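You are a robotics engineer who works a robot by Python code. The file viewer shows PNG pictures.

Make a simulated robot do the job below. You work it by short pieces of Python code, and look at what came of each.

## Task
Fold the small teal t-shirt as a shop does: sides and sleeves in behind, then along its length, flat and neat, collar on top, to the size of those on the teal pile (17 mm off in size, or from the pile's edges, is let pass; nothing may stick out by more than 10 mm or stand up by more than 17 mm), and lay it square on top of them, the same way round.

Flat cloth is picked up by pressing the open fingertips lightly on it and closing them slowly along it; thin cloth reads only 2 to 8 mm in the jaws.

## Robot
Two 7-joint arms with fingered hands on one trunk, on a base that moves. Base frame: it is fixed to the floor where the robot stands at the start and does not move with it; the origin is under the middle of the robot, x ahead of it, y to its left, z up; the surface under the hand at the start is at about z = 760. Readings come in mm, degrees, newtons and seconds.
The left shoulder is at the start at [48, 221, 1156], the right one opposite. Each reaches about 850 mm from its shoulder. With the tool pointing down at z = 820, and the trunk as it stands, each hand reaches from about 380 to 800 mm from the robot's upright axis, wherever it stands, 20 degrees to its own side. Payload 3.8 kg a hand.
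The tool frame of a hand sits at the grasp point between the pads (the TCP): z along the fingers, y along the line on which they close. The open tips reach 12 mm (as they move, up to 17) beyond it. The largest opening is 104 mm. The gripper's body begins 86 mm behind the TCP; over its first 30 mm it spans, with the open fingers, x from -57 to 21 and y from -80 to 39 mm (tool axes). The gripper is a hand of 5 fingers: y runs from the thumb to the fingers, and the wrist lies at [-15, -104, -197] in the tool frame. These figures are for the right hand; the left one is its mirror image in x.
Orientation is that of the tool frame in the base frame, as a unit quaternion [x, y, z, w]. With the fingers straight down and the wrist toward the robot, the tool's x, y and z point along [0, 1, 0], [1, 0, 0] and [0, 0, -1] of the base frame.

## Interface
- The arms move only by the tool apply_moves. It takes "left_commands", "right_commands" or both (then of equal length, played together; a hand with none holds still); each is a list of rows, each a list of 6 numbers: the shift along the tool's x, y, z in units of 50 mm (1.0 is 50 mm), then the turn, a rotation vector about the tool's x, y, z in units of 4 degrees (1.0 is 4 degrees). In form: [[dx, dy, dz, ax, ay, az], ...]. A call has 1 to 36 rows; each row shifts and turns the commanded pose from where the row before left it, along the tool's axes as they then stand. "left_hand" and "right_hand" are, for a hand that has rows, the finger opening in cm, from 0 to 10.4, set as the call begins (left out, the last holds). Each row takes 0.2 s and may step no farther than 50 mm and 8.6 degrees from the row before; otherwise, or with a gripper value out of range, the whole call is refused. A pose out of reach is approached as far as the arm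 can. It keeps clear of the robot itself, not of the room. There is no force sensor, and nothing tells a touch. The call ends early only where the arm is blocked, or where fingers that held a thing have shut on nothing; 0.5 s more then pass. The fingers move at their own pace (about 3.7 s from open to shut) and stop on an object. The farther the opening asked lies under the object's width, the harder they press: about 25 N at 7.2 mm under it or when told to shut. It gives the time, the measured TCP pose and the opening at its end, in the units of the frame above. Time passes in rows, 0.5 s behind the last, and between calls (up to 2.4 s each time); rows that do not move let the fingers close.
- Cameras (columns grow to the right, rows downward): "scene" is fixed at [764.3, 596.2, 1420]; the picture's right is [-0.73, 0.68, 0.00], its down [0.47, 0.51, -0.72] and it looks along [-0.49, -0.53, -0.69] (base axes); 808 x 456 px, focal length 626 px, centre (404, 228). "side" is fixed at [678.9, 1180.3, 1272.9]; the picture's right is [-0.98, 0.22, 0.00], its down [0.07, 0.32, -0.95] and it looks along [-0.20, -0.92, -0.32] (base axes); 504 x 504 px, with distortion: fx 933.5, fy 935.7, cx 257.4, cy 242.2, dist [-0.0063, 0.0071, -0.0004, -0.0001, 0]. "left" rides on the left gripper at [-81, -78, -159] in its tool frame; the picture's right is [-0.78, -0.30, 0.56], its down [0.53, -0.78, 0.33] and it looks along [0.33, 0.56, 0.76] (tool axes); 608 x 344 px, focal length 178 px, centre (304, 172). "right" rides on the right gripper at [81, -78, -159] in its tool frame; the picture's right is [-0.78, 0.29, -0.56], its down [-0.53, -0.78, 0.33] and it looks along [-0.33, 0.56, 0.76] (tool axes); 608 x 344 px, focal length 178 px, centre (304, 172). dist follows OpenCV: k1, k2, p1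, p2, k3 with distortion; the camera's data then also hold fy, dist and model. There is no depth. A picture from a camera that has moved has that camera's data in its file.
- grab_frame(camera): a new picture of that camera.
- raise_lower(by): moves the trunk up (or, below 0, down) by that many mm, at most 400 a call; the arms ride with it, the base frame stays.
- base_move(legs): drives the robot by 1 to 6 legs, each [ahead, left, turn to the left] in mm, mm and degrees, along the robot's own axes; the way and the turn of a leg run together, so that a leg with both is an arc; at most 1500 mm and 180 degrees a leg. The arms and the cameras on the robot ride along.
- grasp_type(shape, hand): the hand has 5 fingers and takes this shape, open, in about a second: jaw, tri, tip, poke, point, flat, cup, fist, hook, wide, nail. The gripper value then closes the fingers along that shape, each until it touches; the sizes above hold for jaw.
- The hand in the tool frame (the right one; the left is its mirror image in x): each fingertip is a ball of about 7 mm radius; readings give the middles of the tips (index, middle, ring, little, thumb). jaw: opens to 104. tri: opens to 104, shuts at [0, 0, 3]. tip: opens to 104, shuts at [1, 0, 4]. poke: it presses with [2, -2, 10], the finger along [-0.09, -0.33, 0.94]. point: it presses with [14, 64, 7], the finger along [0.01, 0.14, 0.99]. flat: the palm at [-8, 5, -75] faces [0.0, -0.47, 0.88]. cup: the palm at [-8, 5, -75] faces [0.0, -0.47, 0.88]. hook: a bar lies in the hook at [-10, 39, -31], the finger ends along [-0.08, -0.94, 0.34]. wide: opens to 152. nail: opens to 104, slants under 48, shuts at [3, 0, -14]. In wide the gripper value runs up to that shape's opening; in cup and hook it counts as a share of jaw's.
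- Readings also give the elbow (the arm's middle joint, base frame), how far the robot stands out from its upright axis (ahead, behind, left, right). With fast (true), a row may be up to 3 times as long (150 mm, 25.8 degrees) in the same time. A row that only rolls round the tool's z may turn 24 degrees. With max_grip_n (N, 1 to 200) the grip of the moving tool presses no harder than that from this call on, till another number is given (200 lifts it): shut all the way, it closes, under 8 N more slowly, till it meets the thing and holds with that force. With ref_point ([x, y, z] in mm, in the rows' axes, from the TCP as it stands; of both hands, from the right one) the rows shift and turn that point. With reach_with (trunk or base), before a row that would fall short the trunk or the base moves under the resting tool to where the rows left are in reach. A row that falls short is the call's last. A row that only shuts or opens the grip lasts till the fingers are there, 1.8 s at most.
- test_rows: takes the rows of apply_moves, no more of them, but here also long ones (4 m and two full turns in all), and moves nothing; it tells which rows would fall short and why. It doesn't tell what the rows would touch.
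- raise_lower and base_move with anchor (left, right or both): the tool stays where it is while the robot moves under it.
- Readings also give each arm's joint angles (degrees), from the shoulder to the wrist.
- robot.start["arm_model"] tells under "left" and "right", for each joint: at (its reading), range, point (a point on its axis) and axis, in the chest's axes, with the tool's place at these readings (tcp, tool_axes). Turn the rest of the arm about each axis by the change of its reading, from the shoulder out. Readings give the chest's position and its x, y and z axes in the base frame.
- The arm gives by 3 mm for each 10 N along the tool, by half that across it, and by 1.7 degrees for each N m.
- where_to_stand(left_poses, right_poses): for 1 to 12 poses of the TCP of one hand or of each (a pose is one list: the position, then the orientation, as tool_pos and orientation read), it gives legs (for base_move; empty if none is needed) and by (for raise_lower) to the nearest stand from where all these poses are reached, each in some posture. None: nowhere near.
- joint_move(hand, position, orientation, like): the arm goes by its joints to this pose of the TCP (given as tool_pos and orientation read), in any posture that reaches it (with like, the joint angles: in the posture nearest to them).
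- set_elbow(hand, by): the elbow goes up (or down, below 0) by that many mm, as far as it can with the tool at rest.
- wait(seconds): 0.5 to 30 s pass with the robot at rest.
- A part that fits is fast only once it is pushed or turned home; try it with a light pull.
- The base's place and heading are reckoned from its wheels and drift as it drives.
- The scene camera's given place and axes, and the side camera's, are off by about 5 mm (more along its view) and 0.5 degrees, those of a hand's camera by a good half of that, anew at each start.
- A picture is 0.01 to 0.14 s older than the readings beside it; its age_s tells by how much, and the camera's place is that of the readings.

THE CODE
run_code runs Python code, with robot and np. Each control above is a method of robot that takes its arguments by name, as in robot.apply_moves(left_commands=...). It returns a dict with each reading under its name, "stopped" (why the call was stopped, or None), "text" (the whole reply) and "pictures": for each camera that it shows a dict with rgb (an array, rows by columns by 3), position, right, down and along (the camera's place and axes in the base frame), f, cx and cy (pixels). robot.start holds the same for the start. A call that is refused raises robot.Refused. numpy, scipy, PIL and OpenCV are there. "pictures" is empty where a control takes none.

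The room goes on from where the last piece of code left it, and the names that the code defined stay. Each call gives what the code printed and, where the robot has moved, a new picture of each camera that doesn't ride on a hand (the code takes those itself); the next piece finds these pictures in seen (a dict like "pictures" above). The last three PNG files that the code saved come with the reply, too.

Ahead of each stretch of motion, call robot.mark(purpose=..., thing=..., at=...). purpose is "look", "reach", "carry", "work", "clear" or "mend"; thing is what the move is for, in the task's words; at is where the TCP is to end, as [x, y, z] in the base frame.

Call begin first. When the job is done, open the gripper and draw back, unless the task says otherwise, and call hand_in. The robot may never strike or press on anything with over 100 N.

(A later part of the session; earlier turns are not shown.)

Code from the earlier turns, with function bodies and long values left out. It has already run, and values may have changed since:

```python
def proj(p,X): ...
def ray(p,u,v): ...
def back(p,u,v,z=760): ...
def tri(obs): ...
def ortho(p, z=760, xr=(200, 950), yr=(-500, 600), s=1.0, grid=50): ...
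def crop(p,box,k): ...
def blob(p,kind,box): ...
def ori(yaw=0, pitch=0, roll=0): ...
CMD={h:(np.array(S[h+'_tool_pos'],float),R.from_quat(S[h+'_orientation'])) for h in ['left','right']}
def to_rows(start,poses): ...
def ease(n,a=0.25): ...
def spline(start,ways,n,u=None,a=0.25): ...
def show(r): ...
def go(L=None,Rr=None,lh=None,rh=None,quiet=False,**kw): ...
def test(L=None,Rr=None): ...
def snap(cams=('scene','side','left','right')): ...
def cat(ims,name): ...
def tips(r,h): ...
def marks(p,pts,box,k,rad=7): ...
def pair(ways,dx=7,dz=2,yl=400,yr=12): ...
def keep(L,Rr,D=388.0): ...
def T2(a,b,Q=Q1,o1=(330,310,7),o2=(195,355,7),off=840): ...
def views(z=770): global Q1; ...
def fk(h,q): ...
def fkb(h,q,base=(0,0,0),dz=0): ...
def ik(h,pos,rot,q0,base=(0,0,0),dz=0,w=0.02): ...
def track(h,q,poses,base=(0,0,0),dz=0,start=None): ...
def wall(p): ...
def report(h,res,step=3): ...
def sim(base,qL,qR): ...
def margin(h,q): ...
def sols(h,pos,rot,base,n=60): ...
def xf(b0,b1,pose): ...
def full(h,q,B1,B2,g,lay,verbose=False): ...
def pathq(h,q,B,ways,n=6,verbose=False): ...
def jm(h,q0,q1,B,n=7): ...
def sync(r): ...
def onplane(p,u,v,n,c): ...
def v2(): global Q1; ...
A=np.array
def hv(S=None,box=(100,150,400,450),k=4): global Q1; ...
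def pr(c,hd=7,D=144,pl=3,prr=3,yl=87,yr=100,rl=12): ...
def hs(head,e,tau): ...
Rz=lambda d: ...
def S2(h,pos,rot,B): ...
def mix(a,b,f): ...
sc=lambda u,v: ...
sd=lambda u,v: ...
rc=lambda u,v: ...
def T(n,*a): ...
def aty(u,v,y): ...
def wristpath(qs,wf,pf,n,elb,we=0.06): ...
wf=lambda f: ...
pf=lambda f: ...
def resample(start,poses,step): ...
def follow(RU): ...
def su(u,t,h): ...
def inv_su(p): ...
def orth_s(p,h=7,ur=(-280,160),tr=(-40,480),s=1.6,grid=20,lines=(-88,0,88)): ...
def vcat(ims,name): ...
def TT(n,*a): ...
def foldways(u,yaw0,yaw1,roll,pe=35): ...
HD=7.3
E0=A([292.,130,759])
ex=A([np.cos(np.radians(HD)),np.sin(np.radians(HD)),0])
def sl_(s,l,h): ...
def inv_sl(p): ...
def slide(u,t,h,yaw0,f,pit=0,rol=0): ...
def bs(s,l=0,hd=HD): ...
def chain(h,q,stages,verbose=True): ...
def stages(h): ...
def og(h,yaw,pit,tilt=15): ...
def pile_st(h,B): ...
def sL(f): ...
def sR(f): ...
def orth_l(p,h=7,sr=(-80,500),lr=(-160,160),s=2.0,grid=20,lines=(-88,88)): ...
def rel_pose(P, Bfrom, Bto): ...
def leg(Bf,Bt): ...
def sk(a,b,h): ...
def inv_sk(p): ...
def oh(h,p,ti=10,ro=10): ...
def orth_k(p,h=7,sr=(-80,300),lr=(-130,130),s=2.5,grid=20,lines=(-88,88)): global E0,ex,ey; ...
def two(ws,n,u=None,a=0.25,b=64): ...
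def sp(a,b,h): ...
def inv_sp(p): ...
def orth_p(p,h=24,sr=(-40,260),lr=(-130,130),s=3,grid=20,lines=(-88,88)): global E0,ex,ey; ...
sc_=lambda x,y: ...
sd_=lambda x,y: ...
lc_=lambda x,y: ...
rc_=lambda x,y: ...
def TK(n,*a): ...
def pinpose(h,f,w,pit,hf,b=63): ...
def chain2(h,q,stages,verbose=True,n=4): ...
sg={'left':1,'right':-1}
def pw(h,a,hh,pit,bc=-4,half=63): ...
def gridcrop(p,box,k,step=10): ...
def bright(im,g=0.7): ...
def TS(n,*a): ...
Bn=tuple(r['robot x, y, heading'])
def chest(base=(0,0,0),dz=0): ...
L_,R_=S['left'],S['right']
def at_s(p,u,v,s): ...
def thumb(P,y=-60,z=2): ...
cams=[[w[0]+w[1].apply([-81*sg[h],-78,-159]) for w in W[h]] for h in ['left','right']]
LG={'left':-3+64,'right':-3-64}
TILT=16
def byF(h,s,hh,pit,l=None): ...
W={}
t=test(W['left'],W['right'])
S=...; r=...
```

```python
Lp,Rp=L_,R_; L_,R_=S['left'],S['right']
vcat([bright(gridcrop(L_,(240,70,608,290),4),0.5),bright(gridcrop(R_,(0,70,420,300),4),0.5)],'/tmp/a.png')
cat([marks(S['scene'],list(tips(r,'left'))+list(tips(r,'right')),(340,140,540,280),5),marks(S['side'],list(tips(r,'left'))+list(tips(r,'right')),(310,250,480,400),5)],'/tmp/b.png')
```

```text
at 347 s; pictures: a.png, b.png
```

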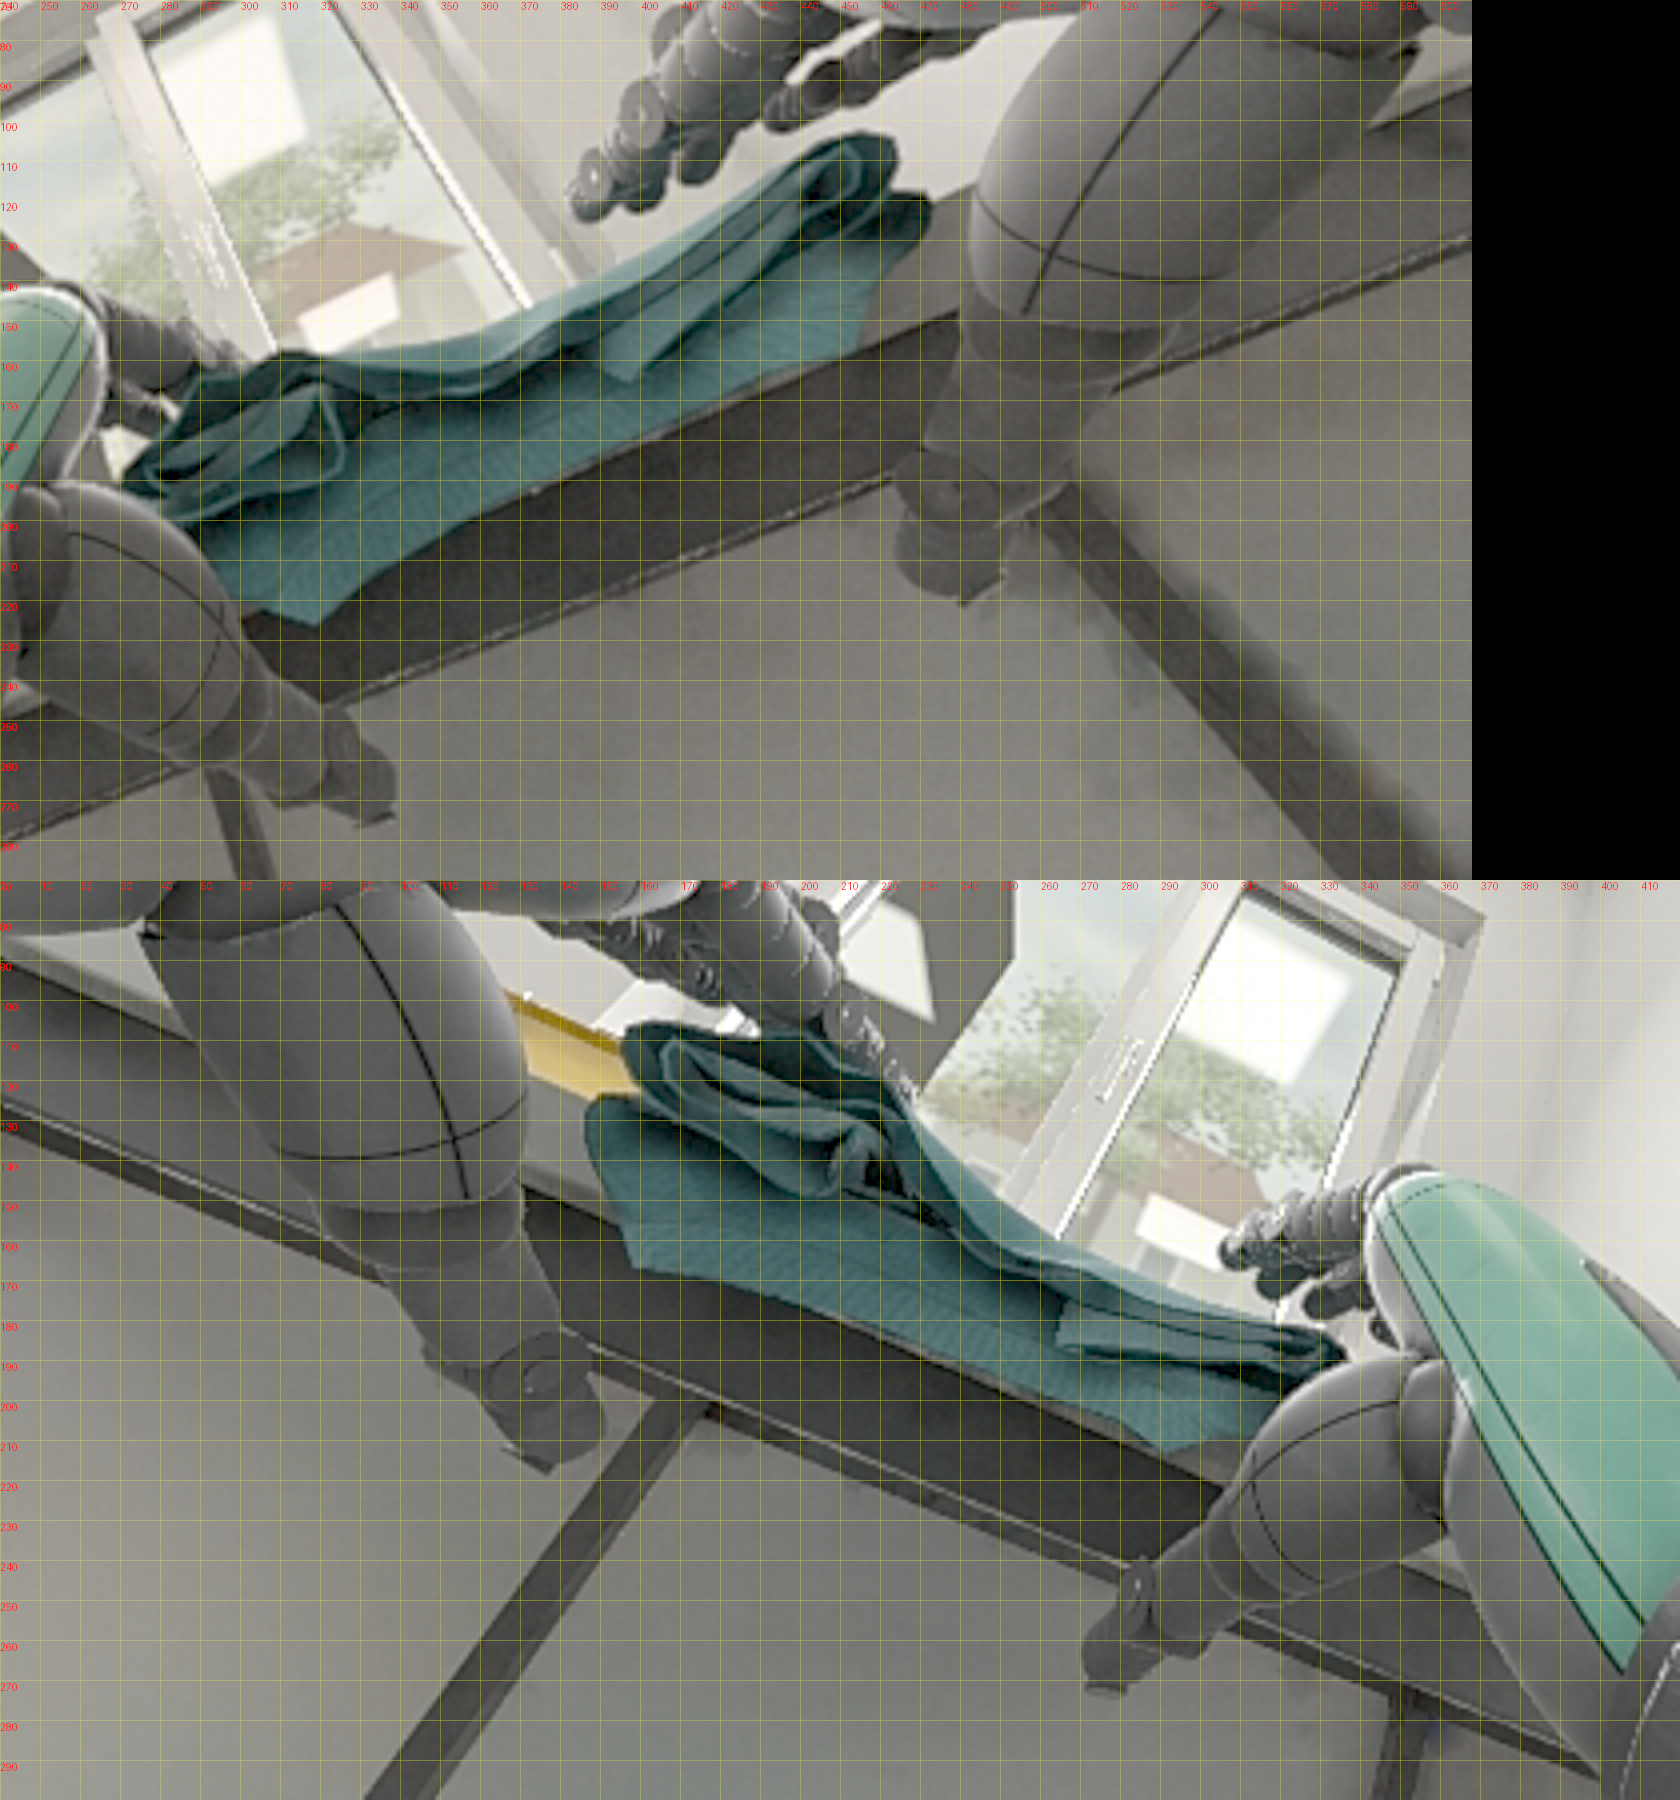

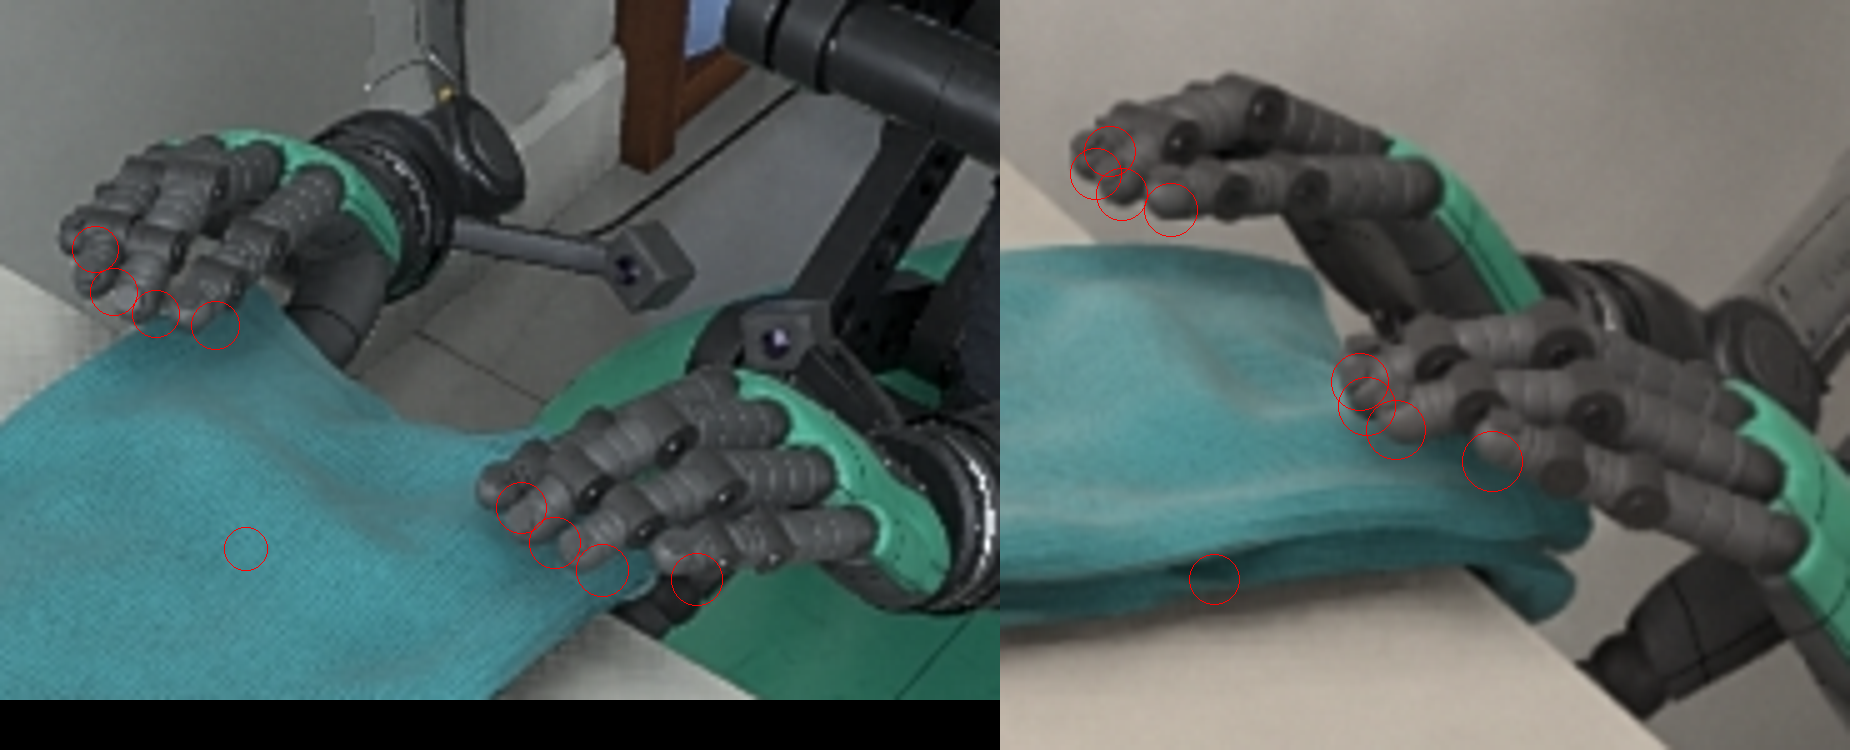

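```python
def line2(p1,uv1,p2,uv2):
    # intersection in the (s,h) plane
    out=[]
    for p,uv in [(p1,uv1),(p2,uv2)]:
        d=ray(p,*uv); c=A(inv_sl(p['position'])); out.append((c[[0,2]],A([d@ex,d[2]])))
    t=np.linalg.solve(np.c_[out[0][1],-out[1][1]],out[1][0]-out[0][0]); return (out[0][0]+out[0][1]*t[0]).round(1)
print('left cam top edge (right part)',line2(Lp,(389,47.3),L_,(483,116)))
print('right cam top edge (left part)',line2(Rp,(218,60),R_,(140,122)))
print('left cam apron low',line2(Lp,(283,132.5),L_,(325,246.5)),line2(Lp,(405,73),L_,(530,163)))
print('right cam apron low',line2(Rp,(316,139.5),R_,(278,240)),line2(Rp,(205,82),R_,(60,150.5)))
print('right cam low edge',line2(Rp,(205,69.5),R_,(140,144)))
TS('tipL',(L_,319,226),(R_,158,166.5),(Lp,298.5,134),(Rp,236,108))
TS('tipR',(L_,454,157.5),(R_,292,213),(Lp,372.5,97),(Rp,302,141.5))
TS('hemL',(L_,270.5,189),(R_,155,112),(Lp,261,115),(Rp,218,61))
TS('hemR',(L_,464,108),(R_,336,188),(Lp,392,52),(Rp,337.5,131))
TS('hemLpeak',(L_,290,163.5),(R_,200,106),(Lp,271.5,93.5),(Rp,243,57))
TS('shR',(L_,473,122),(Lp,392.5,62))
TS('shL',(R_,146,130),(Rp,220,75))
```

```text
left cam top edge (right part) [ 2.7 -5.3]
right cam top edge (left part) [ 1.1 -2.9]
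left cam apron low [ 36.1 -57.5] [ 24.2 -59. ]
right cam apron low [ 22.6 -52.4] [ 25.8 -53.4]
right cam low edge [ -2.1 -22.9]
tipL [-33.2, 51.0, -40.2] [[-1.3, -2.0], [-0.0, 2.0], [-0.3, 0.0], [-0.1, 0.5]]
tipR [-46.7, -54.0, -34.5] [[-3.8, -3.2], [0.2, 2.3], [-1.7, 0.3], [0.4, 1.8]]
hemL [-28.5, 83.8, 5.3] [[-1.6, 2.8], [3.7, -2.7], [-0.3, 1.2], [2.2, 1.4]]
hemR [-39.3, -87.7, 0.6] [[-6.2, -5.2], [3.4, 6.1], [-2.6, 1.5], [-1.0, 0.6]]
hemLpeak [-30.1, 56.5, 23.6] [[-2.3, -0.7], [1.6, 1.8], [-0.1, -0.2], [-0.0, 1.0]]
shR [-25.8, -97.1, -14.7] [[0.8, -0.3], [-0.4, -0.0]]
shL [-18.8, 86.9, -13.2] [[0.0, 0.0], [0.0, -0.0]]
at 347 s; pictures: none, as the robot has not moved
```

```python
W={}
for h in ['left','right']:
    a=spline(CMD[h],[byF(h,29,30,68),byF(h,30,16,65)],6)
    b=spline(a[-1],[byF(h,16,16,66)],5)
    c=spline(b[-1],[byF(h,16,30,76),byF(h,10,39,88),byF(h,-1,43,95)],8)
    W[h]=a+b+c
for w in W['left'][1::2]: print(inv_sl(w[0]),'F',inv_sl(w[0]+w[1].apply([11,57,4])),'T',thumb(w))
t=test(W['left'],W['right'])
if 'every row is in reach' in t['text']:
    robot.mark(purpose='work',thing='small teal t-shirt',at=[float(x) for x in W['left'][-1][0]])
    r=go(W['left'],W['right'])
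    S=hv(box=(234,230,504,440),k=5)
    print([inv_sl(x) for x in tips(r,'left')],[inv_sl(x) for x in tips(r,'right')])
    vcat([bright(gridcrop(S['left'],(240,70,608,320),4),0.5),bright(gridcrop(S['right'],(0,70,420,320),4),0.5)],'/tmp/a.png')
```

```text
[2.9, 61.0, -13.1] F [24.5, 70.5, 40.1] T [-11.1, 60.4, -71.5]
[0.3, 61.0, -23.0] F [28.3, 70.5, 27.1] T [-20.6, 60.4, -79.3]
[-1.2, 61.0, -34.6] F [29.2, 70.5, 14.2] T [-24.8, 60.4, -89.8]
[-6.1, 61.0, -34.8] F [23.9, 70.5, 14.2] T [-29.4, 60.4, -90.1]
[-12.5, 61.0, -35.0] F [17.1, 70.5, 14.2] T [-35.3, 60.4, -90.6]
[-12.7, 61.0, -33.5] F [15.5, 70.5, 16.5] T [-33.9, 60.4, -89.6]
[-5.8, 61.0, -26.5] F [15.7, 70.5, 26.7] T [-19.7, 60.4, -84.9]
[0.1, 61.0, -21.5] F [12.8, 70.5, 34.5] T [-4.1, 60.4, -81.4]
[-1.2, 61.0, -17.2] F [2.5, 70.5, 40.1] T [4.1, 60.4, -77.0]
every row is in reach
left fingertips at the last pose, as now bent (base frame): [[280.0, 183.0, 797.0], [283.0, 200.0, 799.0], [281.0, 216.0, 800.0], [265.0, 235.0, 796.0], [289.0, 190.0, 681.0]]
right fingertips at the last pose, as now bent (base frame): [[293.0, 69.0, 799.0], [301.0, 53.0, 799.0], [304.0, 37.0, 799.0], [295.0, 16.0, 793.0], [305.0, 63.0, 680.0]]
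left [282.3 189.8 739.1] err [ 0.7 -0.4 -3.5] rot [-0.1  0.3 -0.1] w 98.0 j [46.0, 36.1, -69.8, 89.3, -113.0, -71.0, 142.5] elb [-121.0, 438.1, 760.1]
right [297.7  62.9 739.3] err [-0.1 -0.3 -3.3] rot [-0.2  0.  -0.1] w 98.0 j [29.5, 24.4, -46.1, 88.4, -135.0, -58.2, 149.9] elb [-84.8, -257.0, 715.0]
t 353.7 stopped None chest [-226.9, 49.9, 996.9] base [-301.2, 41.4, 7.6]
[[-4.6, 54.5, 33.1], [0.1, 69.7, 40.2], [0.7, 86.5, 41.4], [-13.1, 107.4, 36.2], [4.8, 59.6, -79.1]] [[-6.0, -60.6, 37.5], [-1.2, -76.4, 39.1], [-0.3, -93.3, 39.6], [-13.2, -113.8, 34.0], [2.4, -67.7, -79.0]]
at 355 s; pictures: scene, side, hands2.png, side2.png, a.png
```

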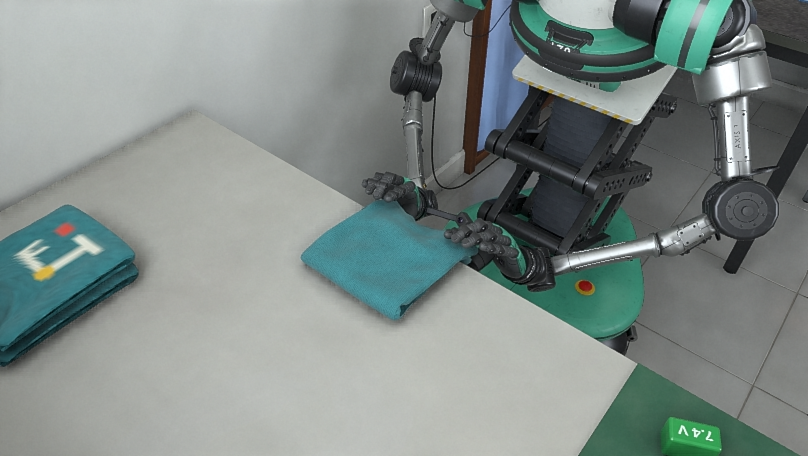

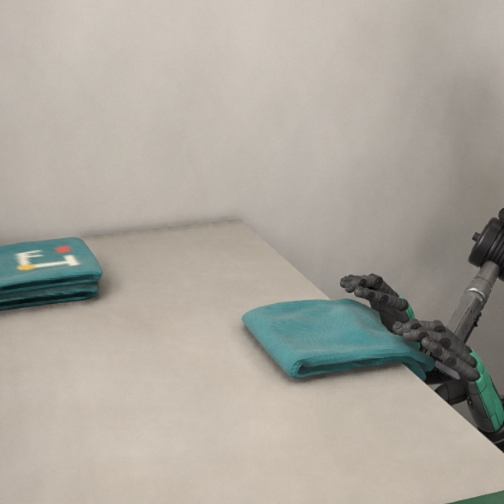

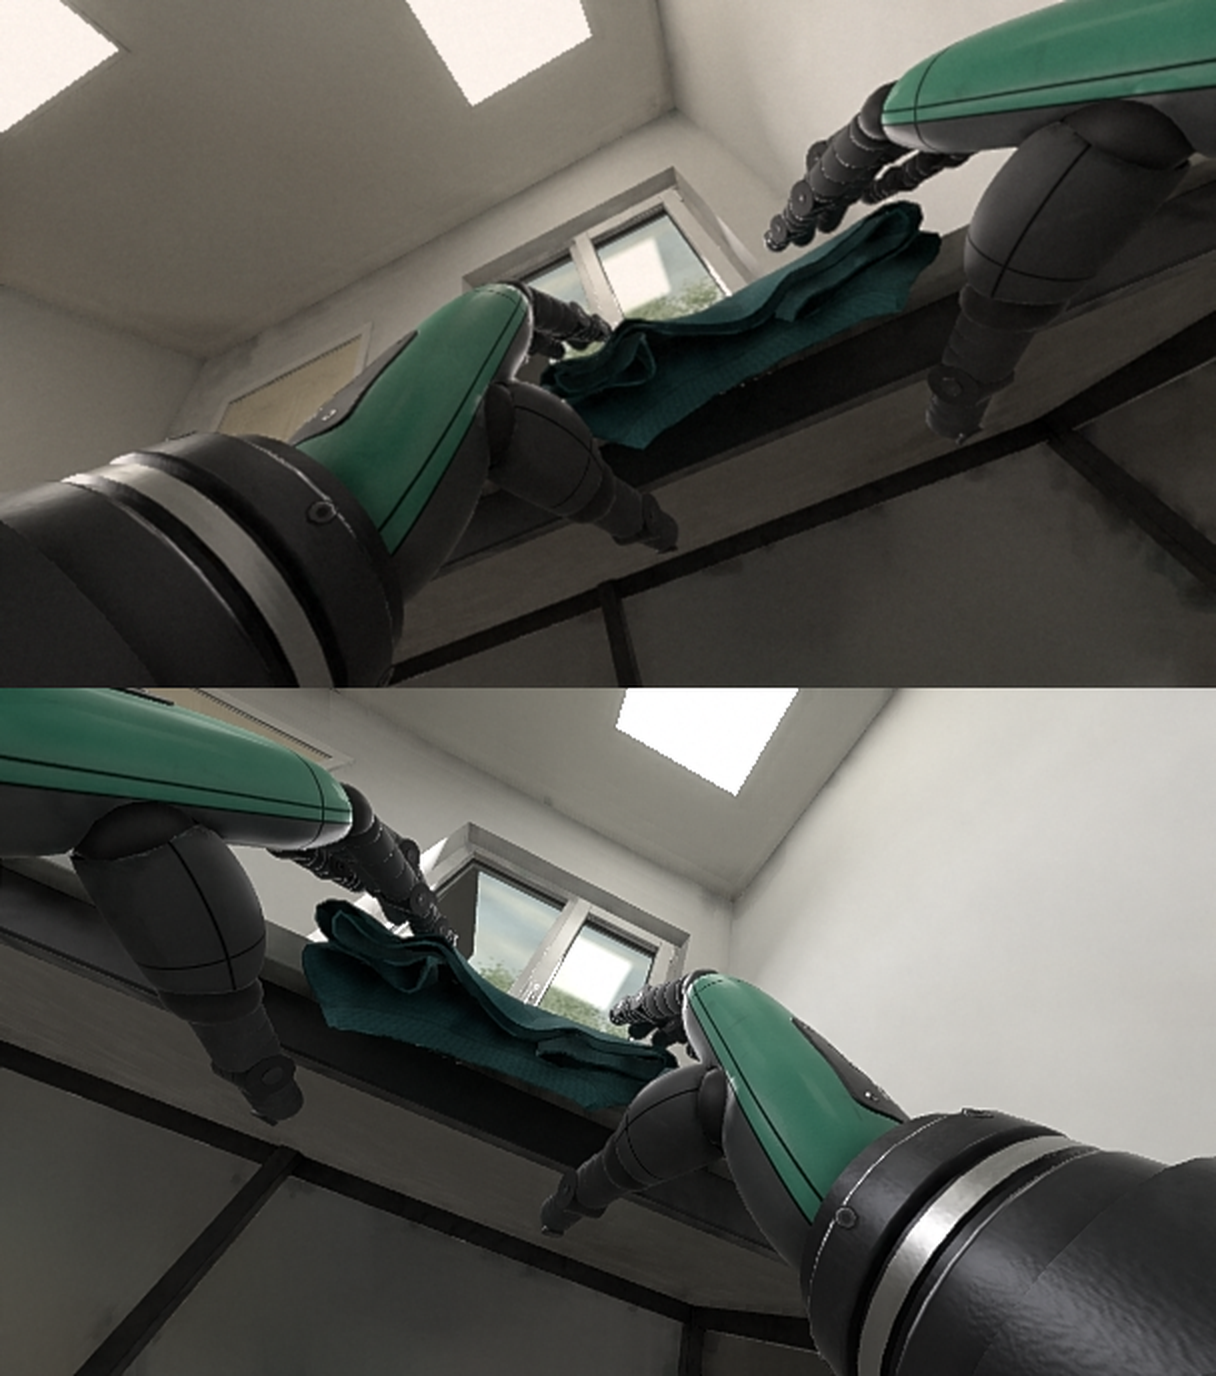

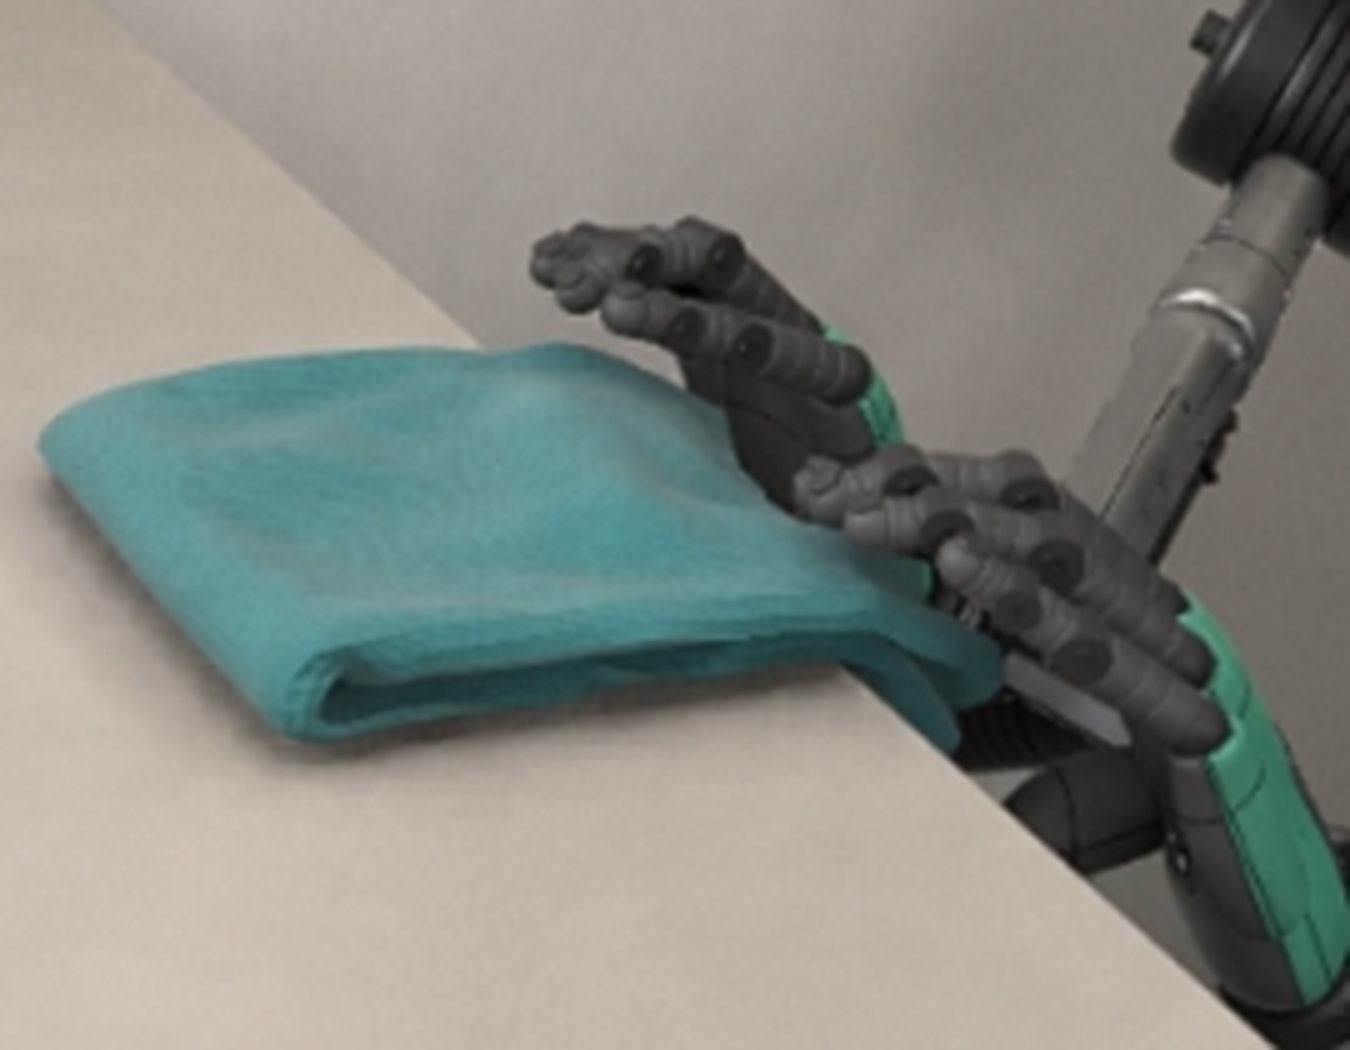

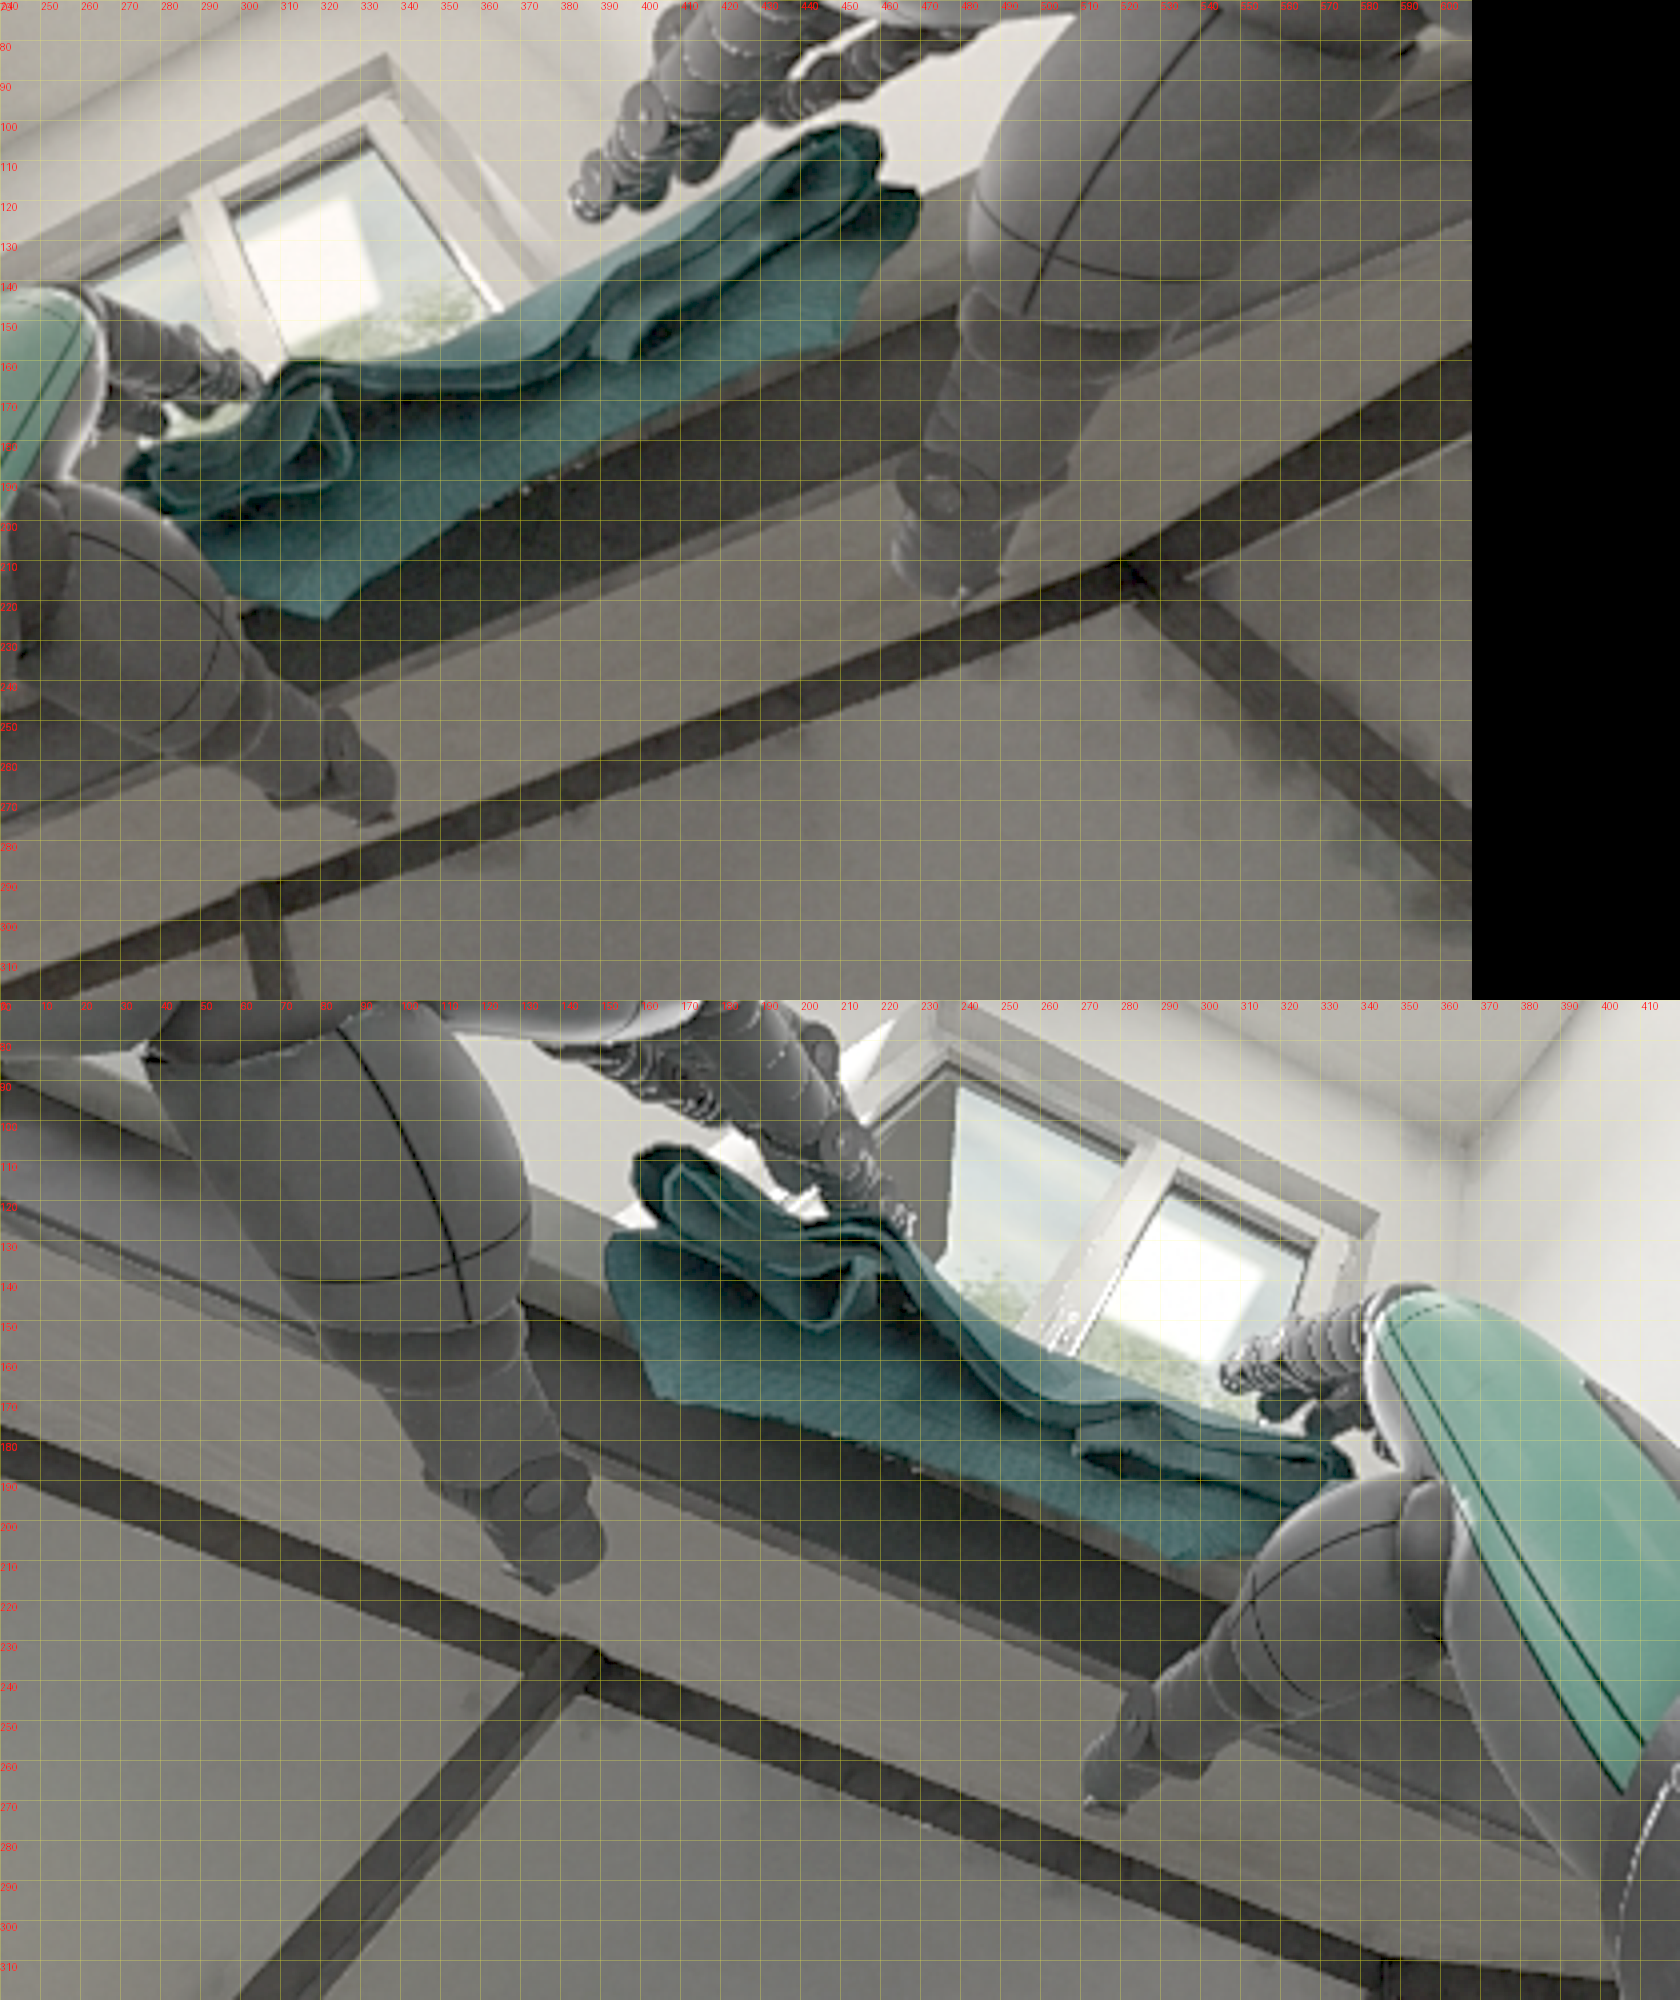

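```python
W={}
for h in ['left','right']:
    ds=1 if h=='right' else 0
    ways=[(sl_(s+ds,LG[h],hh+3.4),og(h,HD,95,TILT)) for s,hh in [(-8,-13),(-20,-7),(-28,-2)]]
    W[h]=spline(CMD[h],ways,9,u=[0,0.3,0.65,1],a=0.15)
t=test(W['left'],W['right'])
if 'every row is in reach' in t['text']:
    robot.mark(purpose='reach',thing='small teal t-shirt',at=[float(x) for x in W['left'][-1][0]])
    r=go(W['left'],W['right'],lh=4.0,rh=4.0)
    S=snap()
    print(r['left_fingertips'],r['right_fingertips'])
    print([inv_sl(x) for x in tips(r,'left')],[inv_sl(x) for x in tips(r,'right')])
    vcat([bright(crop(S['left'],(200,50,568,300),4),0.5),bright(crop(S['right'],(40,50,408,300),4),0.5)],'/tmp/a.png')
    cat([bright(crop(S['scene'],(290,160,540,330),4)),bright(crop(S['side'],(330,260,504,430),4))],'/tmp/b.png')
```

```text
every row is in reach
left fingertips at the last pose, as now bent (base frame): [[256.0, 180.0, 812.0], [258.0, 196.0, 817.0], [256.0, 213.0, 818.0], [240.0, 231.0, 814.0], [264.0, 187.0, 699.0]]
right fingertips at the last pose, as now bent (base frame): [[270.0, 65.0, 816.0], [277.0, 50.0, 816.0], [280.0, 34.0, 817.0], [270.0, 12.0, 813.0], [280.0, 60.0, 698.0]]
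left [258.3 187.2 756.6] err [ 1.8  0.3 -3.8] rot [-0.1  0.5  0.1] w 21.8 j [43.6, 39.9, -69.3, 97.6, -111.9, -70.3, 138.1] elb [-137.1, 451.8, 764.1]
right [274.6  59.  756.8] err [ 0.9 -1.1 -3.6] rot [-0.3  0.1 -0.2] w 38.1 j [24.9, 26.6, -44.2, 96.6, -134.7, -55.7, 146.7] elb [-104.9, -270.0, 715.2]
t 359.5 stopped stopped in row 9 (right hand): the held thing left the tool; the commanded pose is now the measured one chest [-226.6, 50.0, 996.3] base [-301.2, 41.4, 7.6]
t: 359.5
left_tool_pos: [258.3, 187.2, 756.6]
left_orientation: [0.52, 0.438, 0.484, 0.551]
left_gripper_width: 21.8
left_shape: jaw
left_fingertips: [[-6.6, 14.8, 2.7], [10.9, 18.7, 4.1], [27.5, 15.2, -0.4], [43.0, 15.0, -11.8], [0.3, -14.3, 2.4]]
left_joint angles: [43.6, 39.9, -69.3, 97.6, -111.9, -70.3, 138.1]
left_elbow: [-137.1, 451.8, 764.1]
right_tool_pos: [274.6, 59.0, 756.8]
right_orientation: [0.365, 0.571, 0.608, 0.413]
right_gripper_width: 38.1
right_shape: jaw
right_fingertips: [[5.2, 27.4, 4.2], [-10.9, 26.5, 4.3], [-26.5, 28.2, 0.6], [-43.4, 28.9, -12.6], [-0.1, -27.5, 2.1]]
right_joint angles: [24.9, 26.6, -44.2, 96.6, -134.7, -55.7, 146.7]
right_elbow: [-104.9, -270.0, 715.2]
left joints allow a turn about the tool's z of: [150.0, -100.0]
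right joints allow a turn about the tool's z of: [60.0, -150.0]
trunk travel left (down, up): [-85.0, 371.0]
robot x, y, heading: [-301.2, 41.4, 7.6]
stands out: [590.0, 380.0, 460.0, 410.0]
chest position: [-226.6, 50.0, 996.3]
chest axes: [[0.9287, 0.1216, -0.3503], [-0.1298, 0.9915, 0.0], [0.3474, 0.0455, 0.9366]]
stopped in row 9 (right hand): the held thing left the tool; the commanded pose is now the measured one
[[-6.6, 14.8, 2.7], [10.9, 18.7, 4.1], [27.5, 15.2, -0.4], [43.0, 15.0, -11.8], [0.3, -14.3, 2.4]] [[5.2, 27.4, 4.2], [-10.9, 26.5, 4.3], [-26.5, 28.2, 0.6], [-43.4, 28.9, -12.6], [-0.1, -27.5, 2.1]]
[[-26.5, 53.9, 12.4], [-20.7, 70.4, 16.8], [-20.2, 87.6, 13.3], [-26.9, 105.6, 12.6], [-22.7, 60.6, -16.5]] [[-26.0, -61.9, 25.3], [-21.5, -77.4, 24.9], [-20.9, -93.4, 26.7], [-29.0, -113.3, 26.8], [-21.9, -67.9, -29.4]]
at 360 s; pictures: scene, side, a.png, b.png
```

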